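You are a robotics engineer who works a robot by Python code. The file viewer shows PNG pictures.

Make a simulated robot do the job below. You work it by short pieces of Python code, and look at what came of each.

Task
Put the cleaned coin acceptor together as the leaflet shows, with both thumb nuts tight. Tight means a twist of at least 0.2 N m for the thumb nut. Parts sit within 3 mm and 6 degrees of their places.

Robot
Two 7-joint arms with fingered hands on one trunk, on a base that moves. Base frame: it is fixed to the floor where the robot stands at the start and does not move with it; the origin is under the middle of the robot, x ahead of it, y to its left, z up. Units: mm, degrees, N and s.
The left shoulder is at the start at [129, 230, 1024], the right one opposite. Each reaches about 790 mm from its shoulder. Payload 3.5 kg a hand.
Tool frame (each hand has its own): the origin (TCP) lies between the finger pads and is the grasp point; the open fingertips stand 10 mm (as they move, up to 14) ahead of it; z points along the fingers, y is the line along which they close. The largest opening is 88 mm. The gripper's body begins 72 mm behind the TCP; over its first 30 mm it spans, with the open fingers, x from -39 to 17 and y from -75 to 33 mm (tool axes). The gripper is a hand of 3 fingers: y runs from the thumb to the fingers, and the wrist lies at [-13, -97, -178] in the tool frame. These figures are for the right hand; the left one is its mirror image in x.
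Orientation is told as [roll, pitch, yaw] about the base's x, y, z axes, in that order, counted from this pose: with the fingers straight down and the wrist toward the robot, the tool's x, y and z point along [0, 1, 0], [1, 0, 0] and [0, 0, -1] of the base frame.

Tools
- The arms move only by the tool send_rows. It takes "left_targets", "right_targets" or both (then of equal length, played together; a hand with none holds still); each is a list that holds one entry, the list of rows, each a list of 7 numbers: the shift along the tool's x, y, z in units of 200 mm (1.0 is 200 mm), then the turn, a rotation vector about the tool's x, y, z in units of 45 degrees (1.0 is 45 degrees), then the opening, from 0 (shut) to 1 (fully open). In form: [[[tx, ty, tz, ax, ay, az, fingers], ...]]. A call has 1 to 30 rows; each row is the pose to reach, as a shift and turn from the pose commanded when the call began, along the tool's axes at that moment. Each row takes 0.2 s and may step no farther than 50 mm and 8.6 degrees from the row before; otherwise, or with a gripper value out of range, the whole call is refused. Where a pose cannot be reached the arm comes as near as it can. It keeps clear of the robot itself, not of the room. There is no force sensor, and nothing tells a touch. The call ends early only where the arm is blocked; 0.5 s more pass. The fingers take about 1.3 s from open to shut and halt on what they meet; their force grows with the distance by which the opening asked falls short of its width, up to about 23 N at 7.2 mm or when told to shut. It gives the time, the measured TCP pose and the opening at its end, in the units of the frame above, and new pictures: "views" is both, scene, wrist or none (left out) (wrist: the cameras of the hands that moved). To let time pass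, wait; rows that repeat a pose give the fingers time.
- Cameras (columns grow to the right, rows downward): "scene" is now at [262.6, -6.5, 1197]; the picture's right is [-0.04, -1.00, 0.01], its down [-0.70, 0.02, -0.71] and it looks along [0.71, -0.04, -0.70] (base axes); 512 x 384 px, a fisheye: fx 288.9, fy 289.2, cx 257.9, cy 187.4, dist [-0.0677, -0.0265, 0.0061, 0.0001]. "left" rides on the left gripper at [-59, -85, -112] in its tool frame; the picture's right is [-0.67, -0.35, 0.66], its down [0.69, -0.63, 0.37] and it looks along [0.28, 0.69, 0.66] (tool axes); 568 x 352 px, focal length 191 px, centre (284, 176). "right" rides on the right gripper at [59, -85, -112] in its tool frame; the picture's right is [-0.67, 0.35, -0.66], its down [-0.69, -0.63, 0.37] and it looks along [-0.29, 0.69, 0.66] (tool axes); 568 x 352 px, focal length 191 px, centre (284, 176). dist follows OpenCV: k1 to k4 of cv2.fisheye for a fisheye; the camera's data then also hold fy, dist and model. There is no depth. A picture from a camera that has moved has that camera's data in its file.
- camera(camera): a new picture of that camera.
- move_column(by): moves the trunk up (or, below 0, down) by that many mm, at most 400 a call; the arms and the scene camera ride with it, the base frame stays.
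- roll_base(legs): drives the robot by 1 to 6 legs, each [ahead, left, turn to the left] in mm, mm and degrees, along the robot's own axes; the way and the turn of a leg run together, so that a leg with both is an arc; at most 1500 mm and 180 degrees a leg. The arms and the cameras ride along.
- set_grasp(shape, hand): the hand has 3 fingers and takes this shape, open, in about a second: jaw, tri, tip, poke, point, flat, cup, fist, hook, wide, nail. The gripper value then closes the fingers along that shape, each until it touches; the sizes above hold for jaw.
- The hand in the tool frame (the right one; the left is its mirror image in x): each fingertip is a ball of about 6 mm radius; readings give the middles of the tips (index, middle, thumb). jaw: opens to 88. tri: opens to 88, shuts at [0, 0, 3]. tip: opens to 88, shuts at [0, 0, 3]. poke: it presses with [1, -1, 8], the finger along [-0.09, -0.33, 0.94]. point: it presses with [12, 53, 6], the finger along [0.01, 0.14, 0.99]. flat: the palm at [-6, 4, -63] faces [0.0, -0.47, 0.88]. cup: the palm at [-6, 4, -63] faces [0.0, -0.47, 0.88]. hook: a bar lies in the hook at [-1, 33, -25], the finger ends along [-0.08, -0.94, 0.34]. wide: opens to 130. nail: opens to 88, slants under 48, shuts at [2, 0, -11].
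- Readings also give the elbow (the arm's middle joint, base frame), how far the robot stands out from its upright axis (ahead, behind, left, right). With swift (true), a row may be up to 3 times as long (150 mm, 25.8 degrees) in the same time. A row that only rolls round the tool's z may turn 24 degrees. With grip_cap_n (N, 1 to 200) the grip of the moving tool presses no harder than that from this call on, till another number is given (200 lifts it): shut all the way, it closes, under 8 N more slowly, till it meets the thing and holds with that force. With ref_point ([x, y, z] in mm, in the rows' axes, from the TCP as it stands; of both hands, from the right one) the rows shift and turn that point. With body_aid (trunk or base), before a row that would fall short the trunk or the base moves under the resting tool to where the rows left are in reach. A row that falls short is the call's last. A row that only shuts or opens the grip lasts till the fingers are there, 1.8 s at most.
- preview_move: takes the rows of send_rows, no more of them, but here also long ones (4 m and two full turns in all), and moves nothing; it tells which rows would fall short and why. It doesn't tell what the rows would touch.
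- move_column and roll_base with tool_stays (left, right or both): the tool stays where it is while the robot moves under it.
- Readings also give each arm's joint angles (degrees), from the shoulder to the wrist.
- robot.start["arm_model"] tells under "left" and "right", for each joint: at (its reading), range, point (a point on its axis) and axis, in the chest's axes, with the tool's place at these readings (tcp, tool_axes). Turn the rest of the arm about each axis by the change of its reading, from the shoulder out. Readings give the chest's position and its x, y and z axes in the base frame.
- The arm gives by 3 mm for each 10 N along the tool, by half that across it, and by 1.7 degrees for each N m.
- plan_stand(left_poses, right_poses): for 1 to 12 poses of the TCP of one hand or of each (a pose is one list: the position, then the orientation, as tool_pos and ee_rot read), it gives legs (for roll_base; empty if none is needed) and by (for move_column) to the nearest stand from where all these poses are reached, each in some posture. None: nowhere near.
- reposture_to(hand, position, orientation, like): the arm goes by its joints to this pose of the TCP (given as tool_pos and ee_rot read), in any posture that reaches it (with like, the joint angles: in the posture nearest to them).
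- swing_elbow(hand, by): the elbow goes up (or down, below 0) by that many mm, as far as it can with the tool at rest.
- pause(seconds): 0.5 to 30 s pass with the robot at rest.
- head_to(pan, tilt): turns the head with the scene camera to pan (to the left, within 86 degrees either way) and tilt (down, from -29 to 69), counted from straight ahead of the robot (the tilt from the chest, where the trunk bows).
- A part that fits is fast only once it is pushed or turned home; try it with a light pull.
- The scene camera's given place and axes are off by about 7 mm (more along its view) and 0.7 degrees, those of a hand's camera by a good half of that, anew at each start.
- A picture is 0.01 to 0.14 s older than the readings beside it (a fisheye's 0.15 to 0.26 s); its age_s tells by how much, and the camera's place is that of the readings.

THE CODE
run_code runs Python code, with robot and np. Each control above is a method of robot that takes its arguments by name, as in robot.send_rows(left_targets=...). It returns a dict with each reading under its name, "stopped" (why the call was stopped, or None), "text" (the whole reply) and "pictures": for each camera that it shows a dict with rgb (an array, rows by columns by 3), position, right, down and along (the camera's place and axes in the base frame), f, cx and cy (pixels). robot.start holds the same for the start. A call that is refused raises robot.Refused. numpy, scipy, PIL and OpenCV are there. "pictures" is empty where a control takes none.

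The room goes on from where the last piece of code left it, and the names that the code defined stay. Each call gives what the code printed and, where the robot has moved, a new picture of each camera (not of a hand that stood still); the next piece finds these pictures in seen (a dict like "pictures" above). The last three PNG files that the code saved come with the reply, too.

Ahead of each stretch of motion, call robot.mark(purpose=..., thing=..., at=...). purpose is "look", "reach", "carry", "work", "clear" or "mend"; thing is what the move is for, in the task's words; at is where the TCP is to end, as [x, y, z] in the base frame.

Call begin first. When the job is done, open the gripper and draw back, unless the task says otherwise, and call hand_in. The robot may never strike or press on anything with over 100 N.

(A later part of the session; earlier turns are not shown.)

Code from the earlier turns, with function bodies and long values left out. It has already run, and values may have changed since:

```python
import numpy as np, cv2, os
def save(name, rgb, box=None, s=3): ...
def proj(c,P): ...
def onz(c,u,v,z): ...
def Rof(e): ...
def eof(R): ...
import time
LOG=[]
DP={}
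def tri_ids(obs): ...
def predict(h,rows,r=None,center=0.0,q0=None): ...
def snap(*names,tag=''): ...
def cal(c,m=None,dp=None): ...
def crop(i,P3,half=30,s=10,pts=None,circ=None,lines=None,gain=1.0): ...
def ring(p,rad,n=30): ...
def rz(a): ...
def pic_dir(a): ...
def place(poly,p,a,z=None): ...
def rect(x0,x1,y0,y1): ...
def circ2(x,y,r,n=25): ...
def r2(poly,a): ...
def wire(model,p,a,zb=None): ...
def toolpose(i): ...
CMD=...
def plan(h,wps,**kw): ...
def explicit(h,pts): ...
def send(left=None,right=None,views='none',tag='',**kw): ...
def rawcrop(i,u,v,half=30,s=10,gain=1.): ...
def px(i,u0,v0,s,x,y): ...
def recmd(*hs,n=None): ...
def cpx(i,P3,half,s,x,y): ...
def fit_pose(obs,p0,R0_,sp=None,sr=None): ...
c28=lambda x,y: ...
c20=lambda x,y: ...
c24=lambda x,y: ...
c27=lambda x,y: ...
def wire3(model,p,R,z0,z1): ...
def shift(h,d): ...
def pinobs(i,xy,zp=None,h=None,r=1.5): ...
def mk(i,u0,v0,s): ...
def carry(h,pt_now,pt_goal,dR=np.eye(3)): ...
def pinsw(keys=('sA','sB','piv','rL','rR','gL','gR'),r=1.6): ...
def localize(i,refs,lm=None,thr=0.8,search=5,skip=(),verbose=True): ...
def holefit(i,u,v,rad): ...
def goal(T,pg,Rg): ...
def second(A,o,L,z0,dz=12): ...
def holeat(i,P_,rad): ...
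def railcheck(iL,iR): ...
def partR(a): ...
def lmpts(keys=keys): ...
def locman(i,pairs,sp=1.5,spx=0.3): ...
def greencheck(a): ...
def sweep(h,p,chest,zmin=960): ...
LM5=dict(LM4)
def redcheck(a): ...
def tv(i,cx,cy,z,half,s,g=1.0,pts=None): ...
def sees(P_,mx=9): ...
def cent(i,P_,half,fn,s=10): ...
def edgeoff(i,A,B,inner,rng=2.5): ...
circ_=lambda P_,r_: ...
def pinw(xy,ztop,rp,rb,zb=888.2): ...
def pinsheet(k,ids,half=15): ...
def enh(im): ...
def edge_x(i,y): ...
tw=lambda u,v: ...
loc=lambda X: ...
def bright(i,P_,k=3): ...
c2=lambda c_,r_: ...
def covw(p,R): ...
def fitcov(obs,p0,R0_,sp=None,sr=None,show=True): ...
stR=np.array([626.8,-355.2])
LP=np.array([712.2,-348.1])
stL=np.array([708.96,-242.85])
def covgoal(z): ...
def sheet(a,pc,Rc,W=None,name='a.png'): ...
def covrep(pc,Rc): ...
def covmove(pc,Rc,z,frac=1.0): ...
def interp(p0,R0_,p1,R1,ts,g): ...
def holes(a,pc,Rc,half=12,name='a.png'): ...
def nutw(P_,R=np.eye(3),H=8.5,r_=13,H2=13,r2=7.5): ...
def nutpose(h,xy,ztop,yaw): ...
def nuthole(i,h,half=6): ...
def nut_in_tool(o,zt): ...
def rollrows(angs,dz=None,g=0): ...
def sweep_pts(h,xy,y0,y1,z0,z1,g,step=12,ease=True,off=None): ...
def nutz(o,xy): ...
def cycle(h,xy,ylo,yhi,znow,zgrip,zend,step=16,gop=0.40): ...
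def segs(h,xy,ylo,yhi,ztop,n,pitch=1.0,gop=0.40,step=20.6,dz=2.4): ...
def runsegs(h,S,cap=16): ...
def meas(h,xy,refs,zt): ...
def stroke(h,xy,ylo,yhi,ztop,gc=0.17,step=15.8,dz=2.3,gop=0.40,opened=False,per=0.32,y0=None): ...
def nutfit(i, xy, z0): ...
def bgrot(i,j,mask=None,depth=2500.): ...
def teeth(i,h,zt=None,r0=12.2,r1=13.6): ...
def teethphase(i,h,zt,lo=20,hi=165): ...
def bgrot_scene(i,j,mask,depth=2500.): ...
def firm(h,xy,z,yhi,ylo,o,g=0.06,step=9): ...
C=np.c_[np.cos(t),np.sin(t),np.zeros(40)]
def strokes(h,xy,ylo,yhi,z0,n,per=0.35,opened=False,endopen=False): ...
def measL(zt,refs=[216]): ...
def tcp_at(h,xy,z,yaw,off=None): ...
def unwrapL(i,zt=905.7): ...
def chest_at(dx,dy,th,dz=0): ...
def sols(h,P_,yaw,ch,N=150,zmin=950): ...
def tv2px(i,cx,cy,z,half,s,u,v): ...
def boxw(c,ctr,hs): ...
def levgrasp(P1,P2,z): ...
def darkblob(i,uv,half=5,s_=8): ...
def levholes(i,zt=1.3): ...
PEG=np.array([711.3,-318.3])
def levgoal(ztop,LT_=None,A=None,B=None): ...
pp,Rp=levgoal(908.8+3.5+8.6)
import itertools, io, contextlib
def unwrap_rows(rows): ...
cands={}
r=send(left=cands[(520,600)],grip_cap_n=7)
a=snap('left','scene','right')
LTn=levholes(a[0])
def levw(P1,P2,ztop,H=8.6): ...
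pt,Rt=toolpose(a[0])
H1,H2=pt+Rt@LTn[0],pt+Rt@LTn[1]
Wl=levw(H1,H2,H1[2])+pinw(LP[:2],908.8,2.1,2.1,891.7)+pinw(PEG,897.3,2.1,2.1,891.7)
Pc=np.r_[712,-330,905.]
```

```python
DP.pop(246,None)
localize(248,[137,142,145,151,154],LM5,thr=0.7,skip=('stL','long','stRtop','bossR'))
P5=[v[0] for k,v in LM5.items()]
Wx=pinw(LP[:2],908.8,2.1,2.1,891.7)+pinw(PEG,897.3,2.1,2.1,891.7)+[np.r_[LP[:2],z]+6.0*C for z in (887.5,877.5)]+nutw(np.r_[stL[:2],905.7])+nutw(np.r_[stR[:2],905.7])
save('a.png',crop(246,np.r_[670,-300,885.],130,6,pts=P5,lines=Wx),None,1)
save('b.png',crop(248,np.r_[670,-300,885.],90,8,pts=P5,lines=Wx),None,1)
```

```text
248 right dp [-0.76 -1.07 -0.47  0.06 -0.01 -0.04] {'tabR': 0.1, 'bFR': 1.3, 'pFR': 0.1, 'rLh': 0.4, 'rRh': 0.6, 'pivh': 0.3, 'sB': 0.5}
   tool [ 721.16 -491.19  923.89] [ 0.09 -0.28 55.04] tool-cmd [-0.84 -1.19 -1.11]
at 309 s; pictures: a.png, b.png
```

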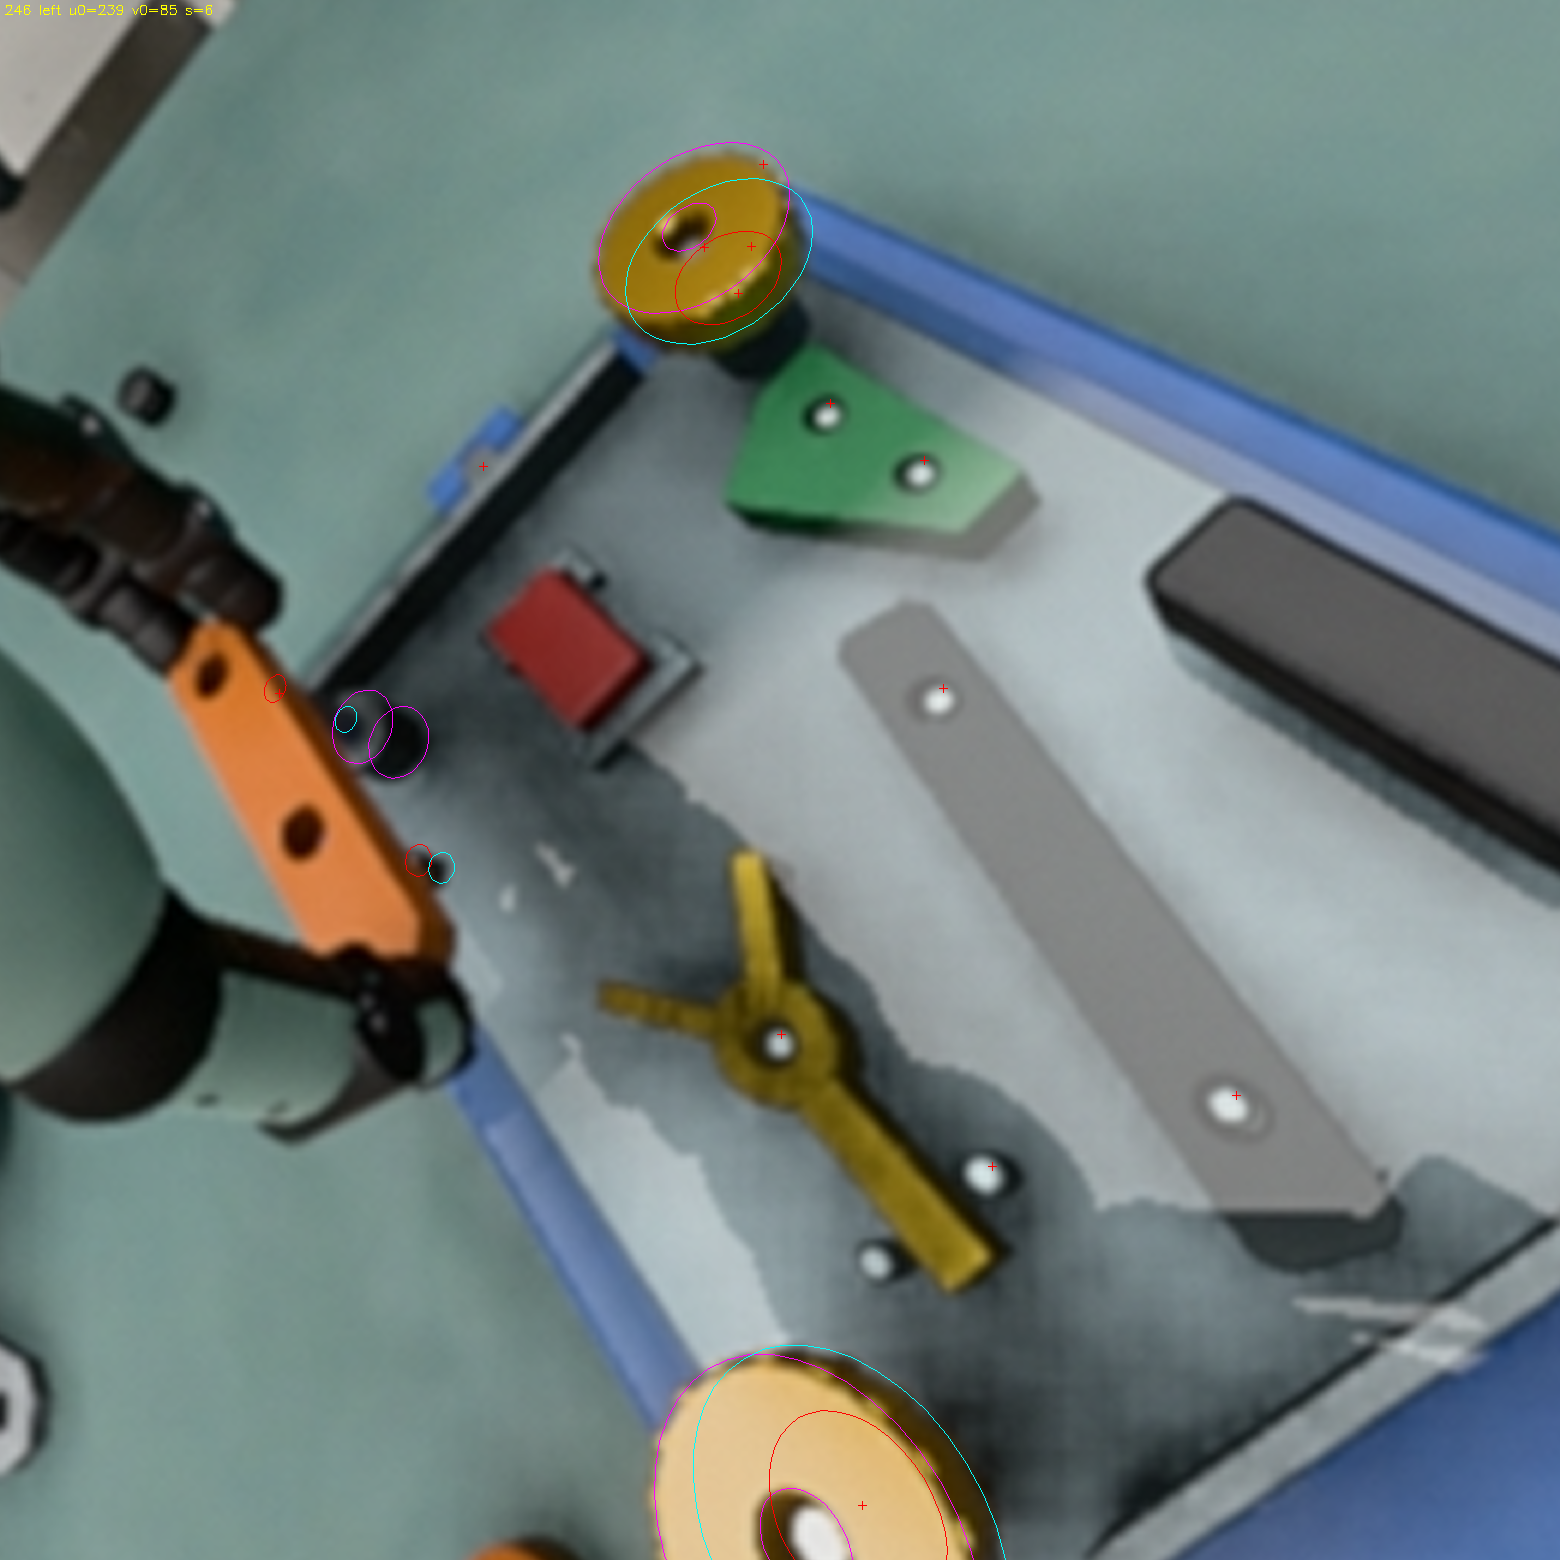

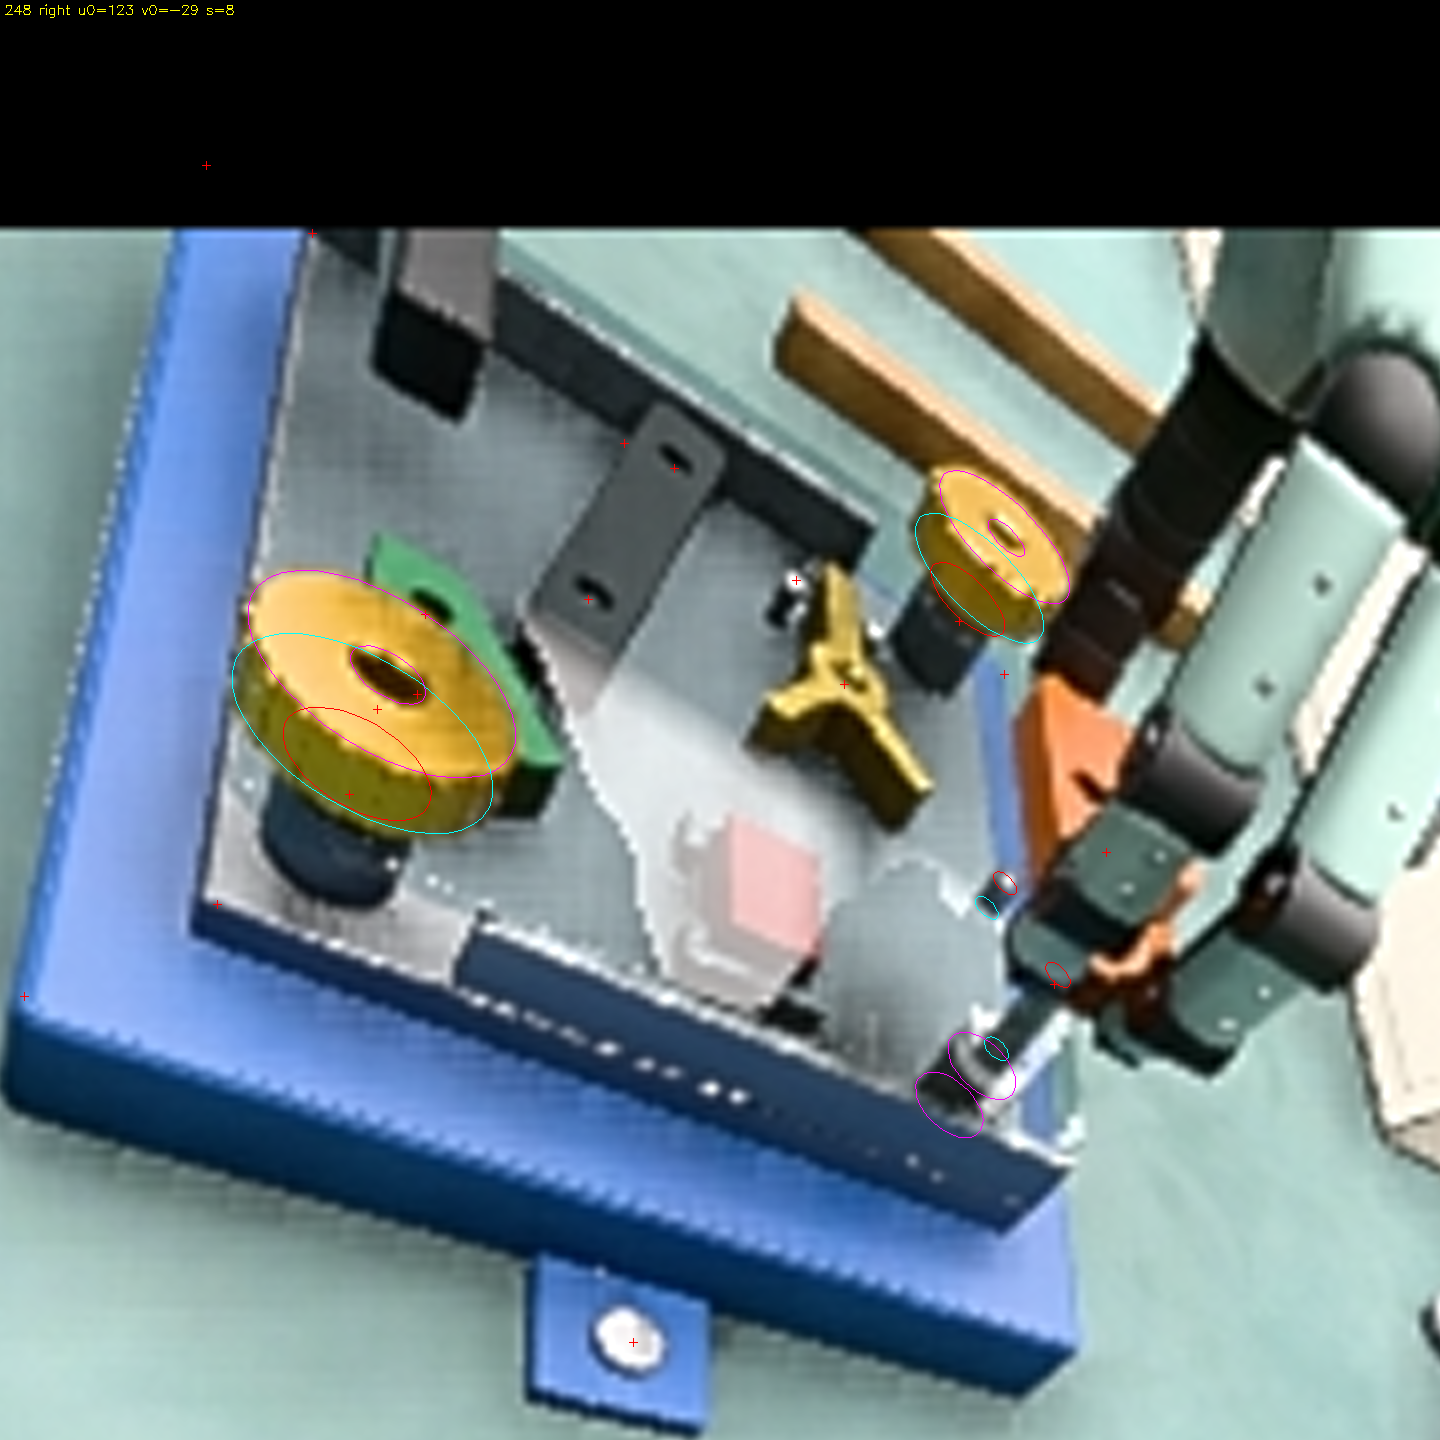

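```python
i=246; pt,Rt=toolpose(i); o1=darkblob(i,proj(cal(i),pt+Rt@LTn[0])[0],5); o2=darkblob(i,proj(cal(i),pt+Rt@LTn[1])[0],7)
s1=darkblob(247,(175+(1408-800)/16,102+222/16),3); s2=darkblob(247,(175+(1112-800)/16,102+281/16),3); r2=(248,123+1089/8,-29+782/8)
print(o1,o2,s1,s2)
X1=tri_ids([o1,s1]); X2=tri_ids([o2,s2]); X2b=tri_ids([o2,s2,r2]); X2c=tri_ids([o2,r2]); print(X1,X2,X2b,X2c,sep='\n')
print('in tool',Rt.T@(X1[0]-pt),Rt.T@(X2[0]-pt),pt)
Wl=levw(X1[0],X2[0],(X1[0][2]+X2[0][2])/2)+pinw(LP[:2],908.8,2.1,2.1,891.7)+pinw(PEG,899,2.1,2.1,891.7)+[np.r_[LP[:2],z]+6.0*C for z in (887.5,877.5)]
save('a.png',np.hstack([crop(246,Pc,40,11,lines=Wl,gain=1.4),crop(247,Pc,22,20,lines=Wl)]),None,1)
save('b.png',np.hstack([crop(248,Pc,40,11,lines=Wl),crop(233,np.r_[712,-332,897.],55,8,lines=Wl[4:])]),None,1)
```

```text
(246, np.float64(274.22562169383514), np.float64(197.49293797772182)) (246, np.float64(289.40361376508775), np.float64(223.88820684996443)) (247, np.float64(213.16822429906543), np.float64(115.88247663551402)) (247, np.float64(194.60424270072994), np.float64(119.4974908759124))
(array([ 716.76, -352.49,  917.04]), [array([-0.9, -0.4]), array([-0.3,  0.5])])
(array([ 715.17, -321.75,  917.14]), [array([-1.1, -0.7]), array([-0.4,  0.5])])
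(array([ 712.28, -319.92,  920.11]), [array([-0.2, -2.1]), array([-1. ,  0.2]), array([0.4, 0.5])])
(array([ 712.6 , -318.5 ,  919.82]), [array([ 0.6, -0.2]), array([0.4, 0.1])])
in tool [ 7.05 26.06  4.21] [ 4.12 -4.58  4.09] [ 710.85 -326.15  921.24]
at 309 s; pictures: a.png, b.png
```

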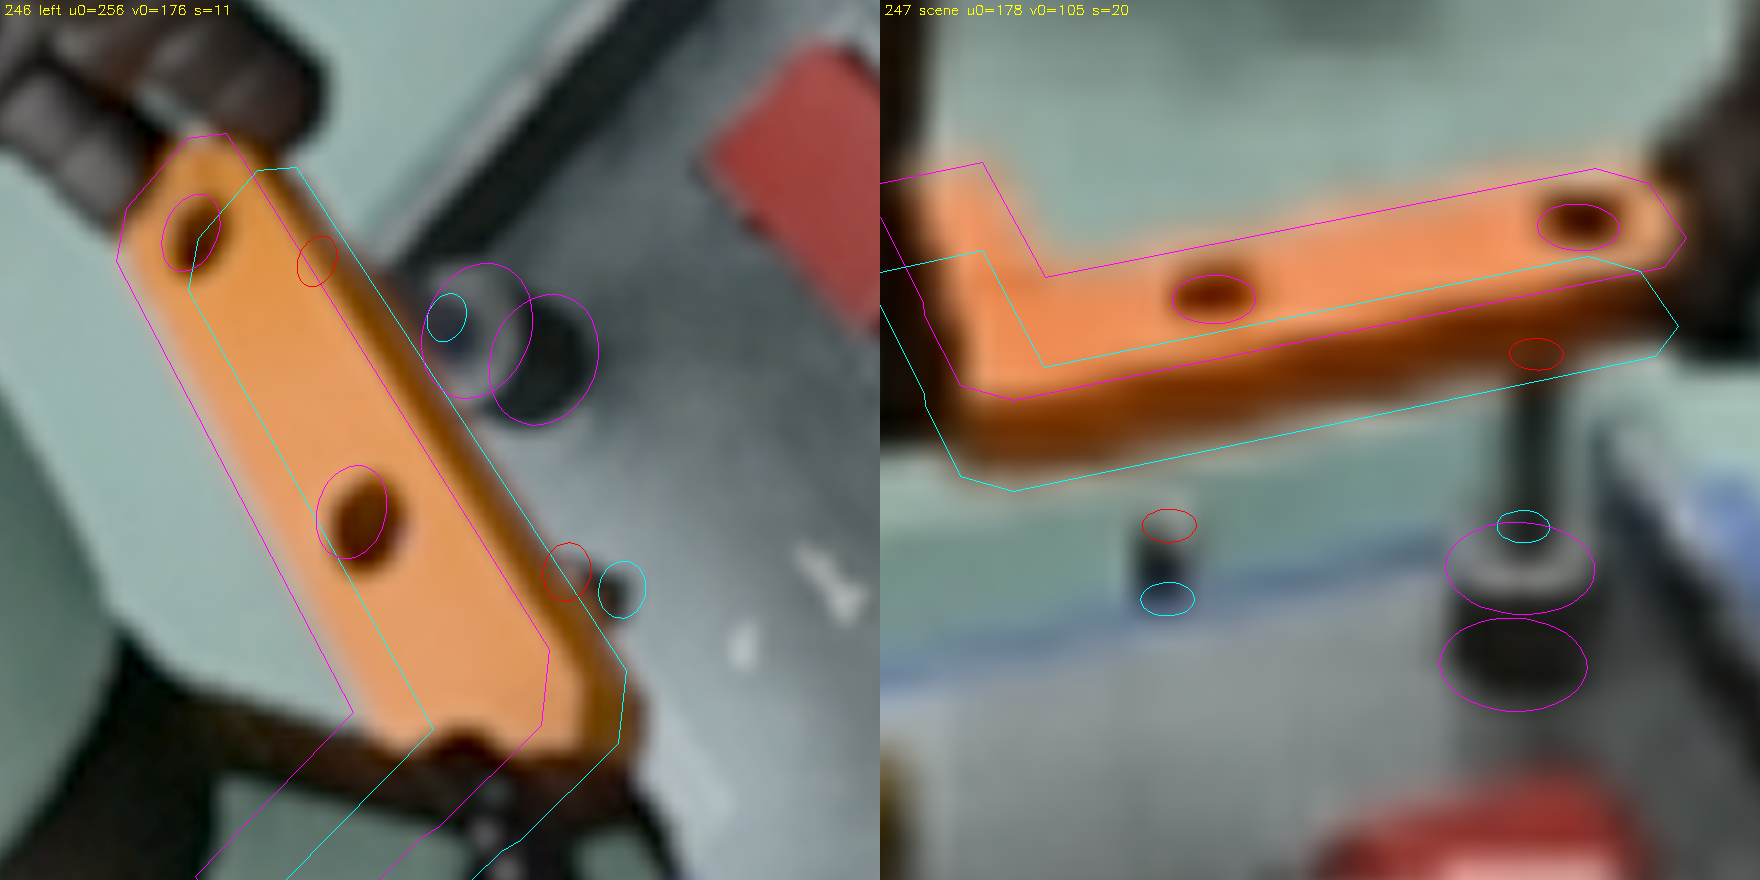

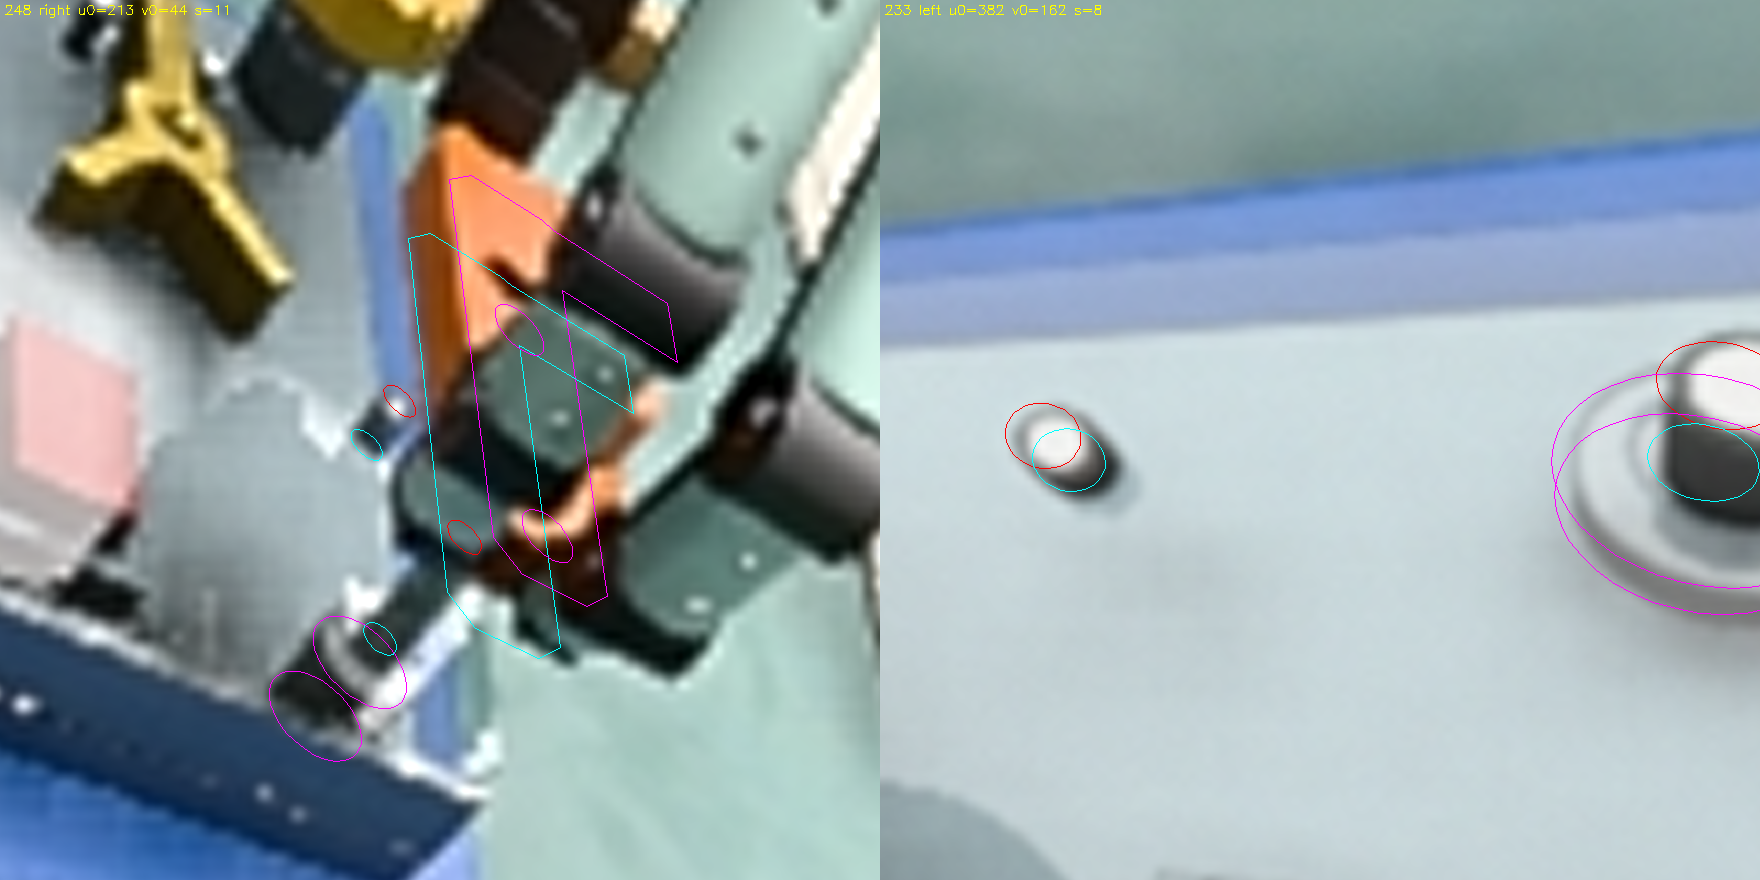

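```python
a=snap('left','scene','right'); print([LOG[i].get('age_s') for i in a],[LOG[i].get('age_s') for i in (246,247,248)])
localize(a[1],[210,166],LM5,skip=('stL','knob','long','stRtop','bossR'))
localize(a[2],[137,142,145,151,154],LM5,thr=0.7,skip=('stL','long','stRtop','bossR'))
pt,Rt=toolpose(a[0]); print(pt,levholes(a[0]))
s1n=darkblob(a[1],s1[1:],3); s2n=darkblob(a[1],s2[1:],3); print(s1n,s2n)
for z_ in (918,920,922):
    print(z_,'left',onz(cal(246),*o1[1:],z_)[:2],onz(cal(246),*o2[1:],z_)[:2],'scene',onz(cal(a[1]),*s1n[1:],z_)[:2],onz(cal(a[1]),*s2n[1:],z_)[:2],'right',onz(cal(248),*r2[1:],z_)[:2])
tp=[(pt+Rt@np.array(t_),5.5) for t_ in r['left_fingertips']]
H1,H2=pt+Rt@LTn[0],pt+Rt@LTn[1]; Wl=levw(H1,H2,H1[2])+pinw(LP[:2],908.8,2.1,2.1,891.7)+pinw(PEG,899,2.1,2.1,891.7)
save('a.png',np.hstack([crop(a[1],Pc+[0,0,15],36,14,lines=Wl,circ=tp,gain=1.4)]),None,1)
save('b.png',np.hstack([crop(a[2],Pc+[0,0,15],42,11,lines=Wl,circ=tp,gain=1.3),crop(a[0],Pc+[0,0,15],66,7,lines=Wl,circ=tp,gain=1.3)]),None,1)
```

```text
snap {'left': 249, 'scene': 250, 'right': 251}
[0.019, 0.192, 0.047] [0.019, 0.192, 0.047]
250 scene dp [-0.18 -0.18 -0.13  0.01  0.01  0.01] {'tabL': 0.1, 'tabR': 0.1, 'bFL': 0.1, 'bFR': 0.1, 'bBL': 0.3, 'pFL': 0.2, 'gLh': 0.2, 'rLh': 0.1, 'rRh': 0.2, 'pivh': 0.1, 'sB': 0.4}
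251 right dp [-0.75 -1.06 -0.48  0.06 -0.01 -0.04] {'tabR': 0.1, 'bFR': 1.2, 'pFR': 0.1, 'rLh': 0.4, 'rRh': 0.6, 'pivh': 0.3, 'sB': 0.5}
   tool [ 721.17 -491.19  923.9 ] [ 0.09 -0.28 55.04] tool-cmd [-0.83 -1.19 -1.1 ]
[ 710.85 -326.15  921.24] [array([ 4.66, 22.2 ,  1.3 ]), array([ 1.88, -7.6 ,  1.3 ])]
(250, np.float64(213.16494099700165), np.float64(115.88622898072978)) (250, np.float64(194.63896492295217), np.float64(119.471333468505))
918 left [ 715.59 -350.43] [ 714.1  -319.98] scene [ 716.57 -352.8 ] [ 715.17 -322.45] right [ 713.45 -315.71]
920 left [ 714.49 -348.48] [ 713.03 -318.58] scene [ 713.88 -351.75] [ 712.49 -321.63] right [ 711.88 -319.19]
922 left [ 713.39 -346.54] [ 711.95 -317.19] scene [ 711.18 -350.7 ] [ 709.8  -320.82] right [ 710.31 -322.67]
at 309 s; pictures: a.png, b.png
```

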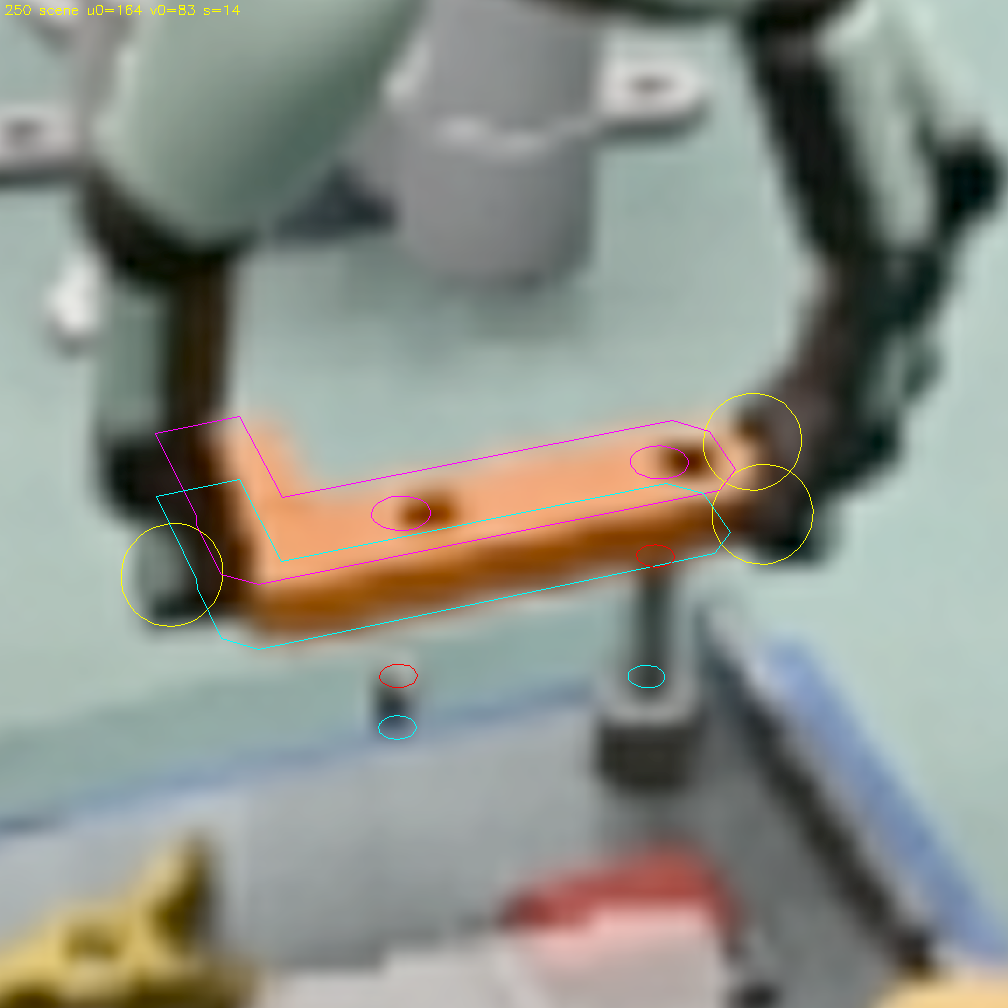

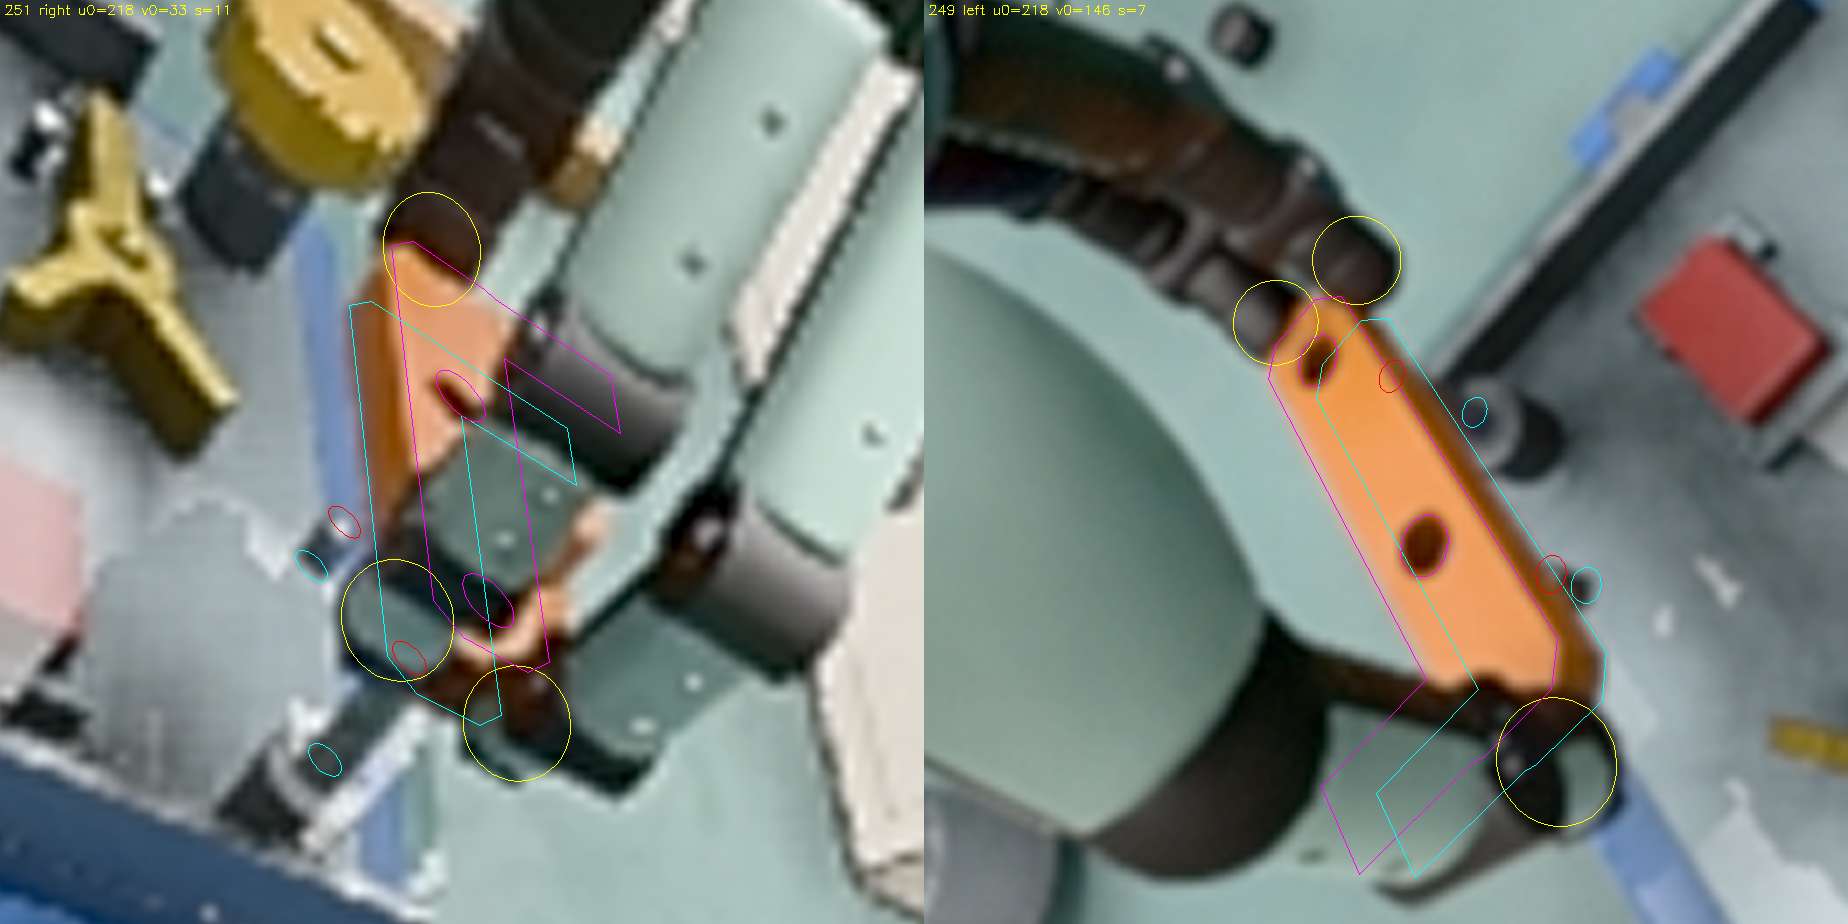

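```python
p0,R0_=CMD['left']; y0=eof(R0_)[2]
dyaw=-np.degrees(0.6/30); R1=Rof([0,0,y0+dyaw]); p1=p0+[-1.0,1.8,0]
robot.mark(purpose='carry',thing='orange lever',at=list(map(float,p1-[0,0,6])))
r=send(left=explicit('left',[(p1-[0,0,1],R1,0.5),(p1-[0,0,2.4],R1,0.5),(p1-[0,0,4.2],R1,0.5),(p1-[0,0,6],R1,0.5)]),grip_cap_n=7); time.sleep(0.3)
def levlook(zt):
    a=snap('left','scene','right')
    localize(a[1],[210,166],LM5,skip=('stL','knob','long','stRtop','bossR'),verbose=False); localize(a[2],[251],LM5,thr=0.7,skip=('stL','long','stRtop','bossR'),verbose=False)
    pt,Rt=toolpose(a[0]); L_=levholes(a[0]); print(pt,L_,[pt+Rt@q for q in L_])
    Wl=levw(np.r_[LP[:2],0],np.r_[PEG,0],zt)+pinw(LP[:2],908.8,2.1,2.1,891.7)+pinw(PEG,899,2.1,2.1,891.7)+[np.r_[LP[:2],z]+6.0*C for z in (887.5,)]
    Pc=np.r_[712,-330,zt-8]
    save('a.png',np.hstack([crop(a[0],Pc,44,10,lines=Wl,gain=1.4),crop(a[1],Pc,22,20,lines=Wl)]),None,1)
    save('b.png',crop(a[2],Pc,40,11,lines=Wl),None,1); return a
a=levlook(914.5)
```

```text
t 310.6 stopped None chest [183.9, -165.6, 995.5]
  left cmd [ 709.2 -324.5  916.2] [  0.    0.  -93.6] read-cmd [0.9 0.5 0.9] [0.11 0.09 0.13] gap 53.0 elb [523.5, -37.8, 1011.3] 
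    q [112.2, 6.4, -36.9, 38.8, 114.7, -100.1, -10.8] tips [[-5.2, 29.7, 2.9], [9.5, 34.6, 3.6], [-0.3, -33.4, 3.2]]
snap {'left': 252, 'scene': 253, 'right': 254}
[ 710.12 -324.06  916.97] [array([ 4.7 , 22.33,  1.3 ]), array([ 1.83, -7.47,  1.3 ])] [array([ 713.43, -346.63,  915.66]), array([ 712.41, -316.72,  915.67])]
at 311 s; pictures: scene, left, a.png, b.png
```

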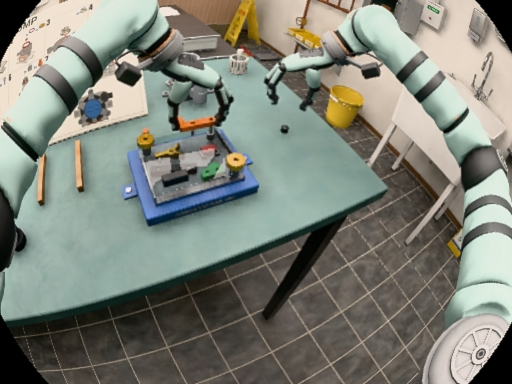

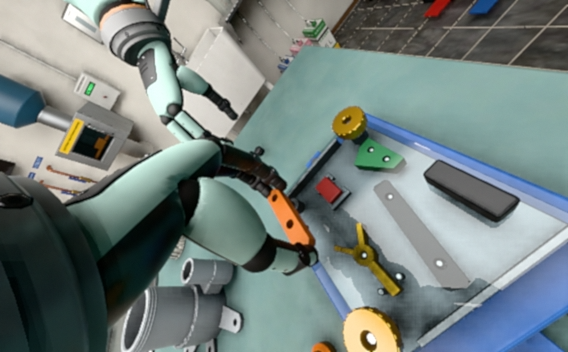

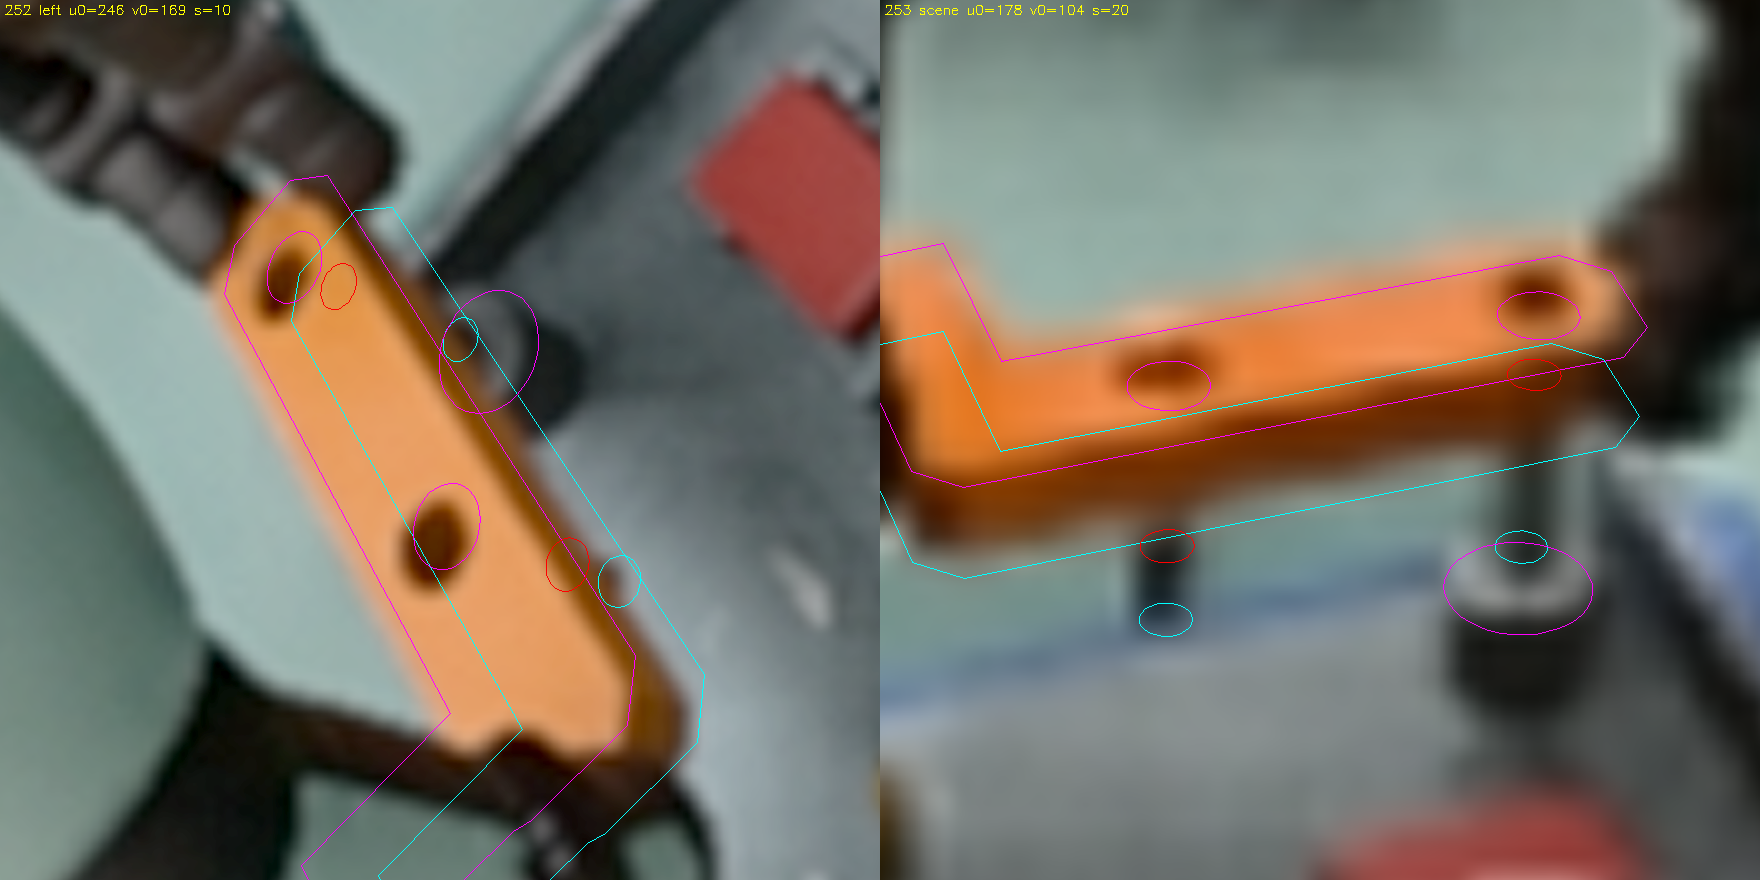

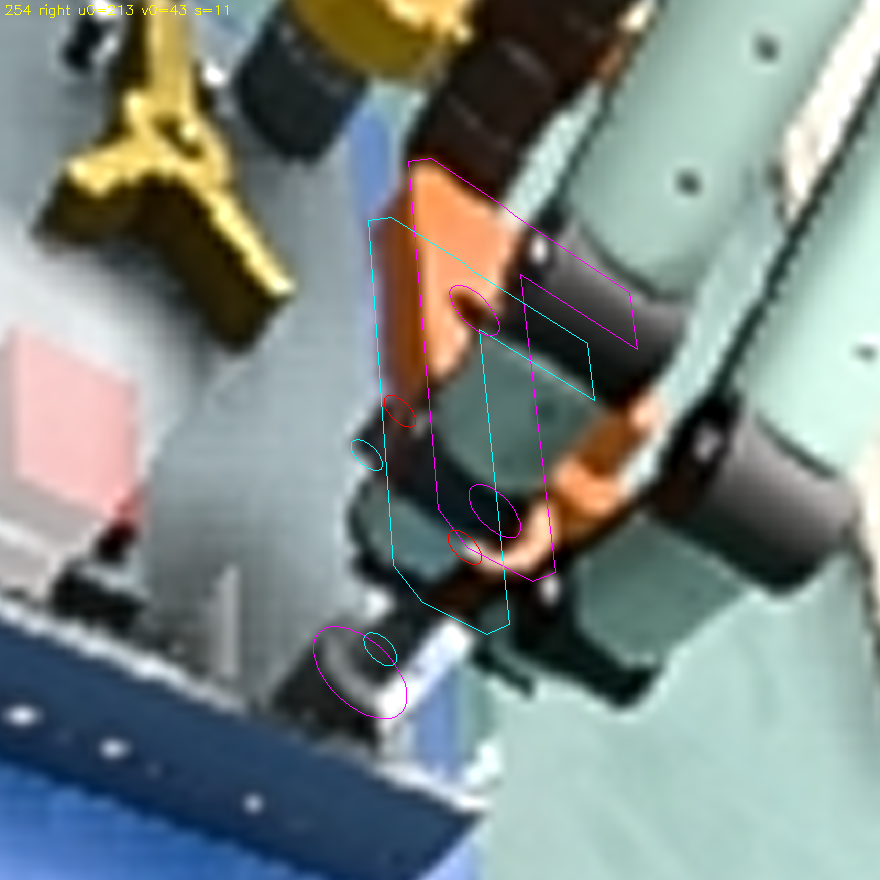

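```python
p0,R1=CMD['left']; p1=p0+[-0.5,-0.4,0]
robot.mark(purpose='carry',thing='orange lever',at=list(map(float,p1-[0,0,14.5])))
r=send(left=explicit('left',[(p1-[0,0,d_],R1,0.5) for d_ in (3,6,8.5,11,13,14.5)]),grip_cap_n=7); time.sleep(0.3)
a=levlook(900.3)
```

```text
t 312.3 stopped None chest [183.6, -165.2, 995.6]
  left cmd [ 708.7 -324.9  901.7] [  0.    0.  -93.6] read-cmd [-0.2 -0.6  1.3] [0.   0.   0.23] gap 46.0 elb [523.0, -34.0, 1002.8] 
    q [110.2, 6.4, -37.3, 40.6, 113.4, -98.8, -11.1] tips [[-4.7, 24.7, 2.5], [7.7, 32.8, 3.3], [1.1, -29.6, 1.4]]
snap {'left': 255, 'scene': 256, 'right': 257}
[ 708.62 -325.36  902.85] [array([ 3.64, 24.3 ,  1.3 ]), array([ 3.34, -5.94,  1.3 ])] [array([ 710.78, -349.84,  901.57]), array([ 712.31, -319.63,  901.54])]
at 312 s; pictures: scene, left, a.png, b.png
```

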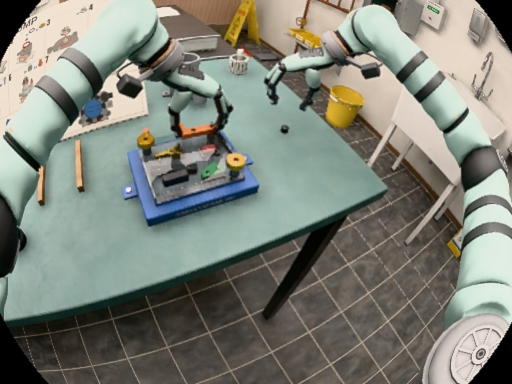

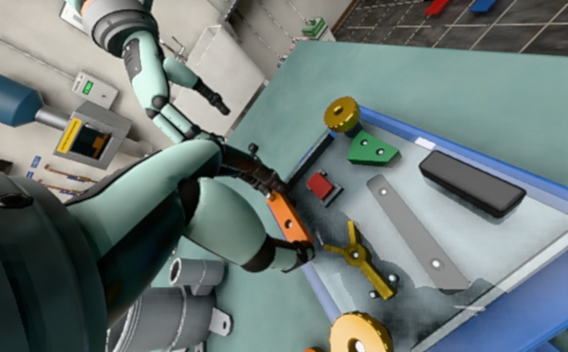

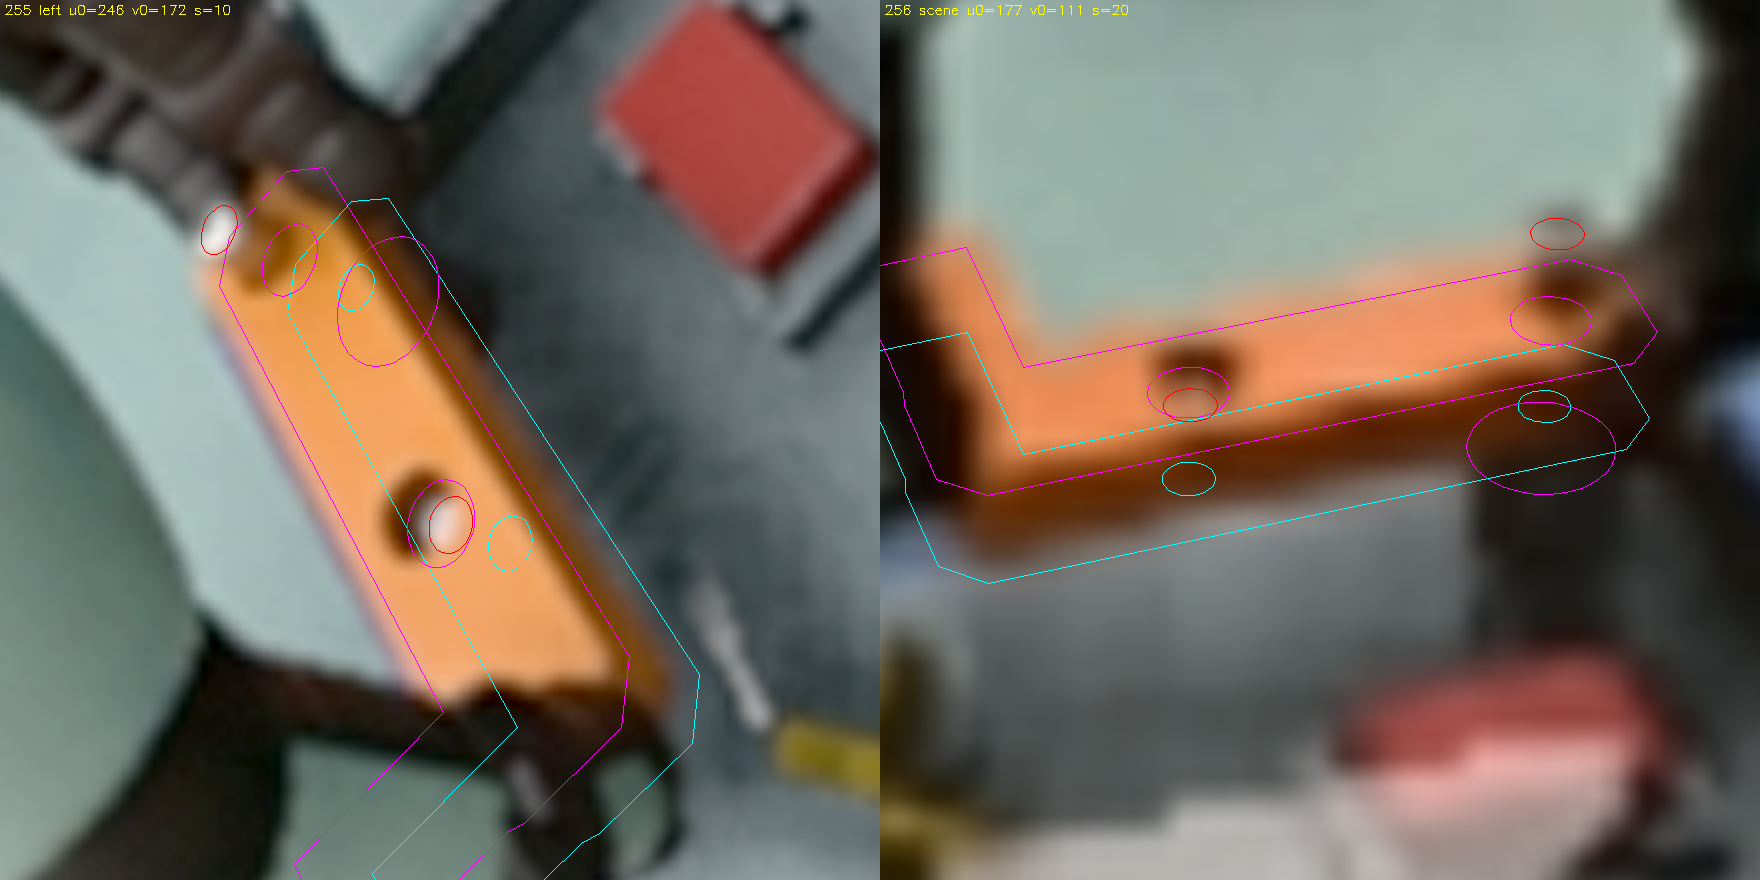

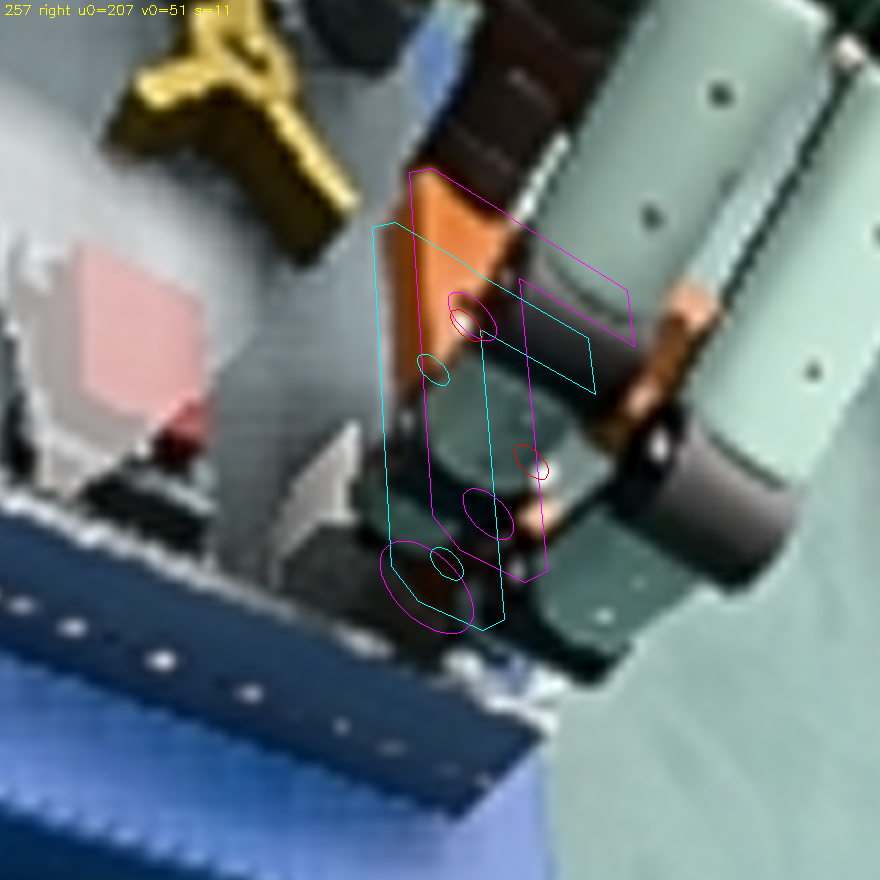

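```python
PC=np.array([731,-505,861.])
print(sees(PC,14))
def cylw(xy,zt,r_,H): return [np.r_[xy,zt]+r_*C,(np.r_[xy,zt-H]+r_*C,(0,255,255))]
Wc=cylw(PC[:2],861,7,10)
save('a.png',np.hstack([crop(257,PC,25,16,lines=Wc,gain=1.8),crop(256,PC,12,33,lines=Wc,gain=1.8)[:800,:800].copy() if False else cv2.resize(crop(256,PC,12,33,lines=Wc,gain=1.8),(800,800))]),None,1)
save('b.png',np.hstack([crop(i,PC,14,20,lines=Wc,gain=1.8) for i in (229,231,240)]),None,1)
```

```text
[(1.0, 137, 'right'), (1.0, 142, 'right'), (1.0, 145, 'right'), (1.0, 148, 'right'), (1.0, 151, 'right'), (1.0, 154, 'right'), (1.13, 209, 'right'), (1.13, 223, 'right'), (1.13, 226, 'right'), (1.13, 235, 'right'), (1.13, 248, 'right'), (1.13, 251, 'right'), (1.13, 254, 'right'), (1.13, 257, 'right')]
at 312 s; pictures: a.png, b.png
```

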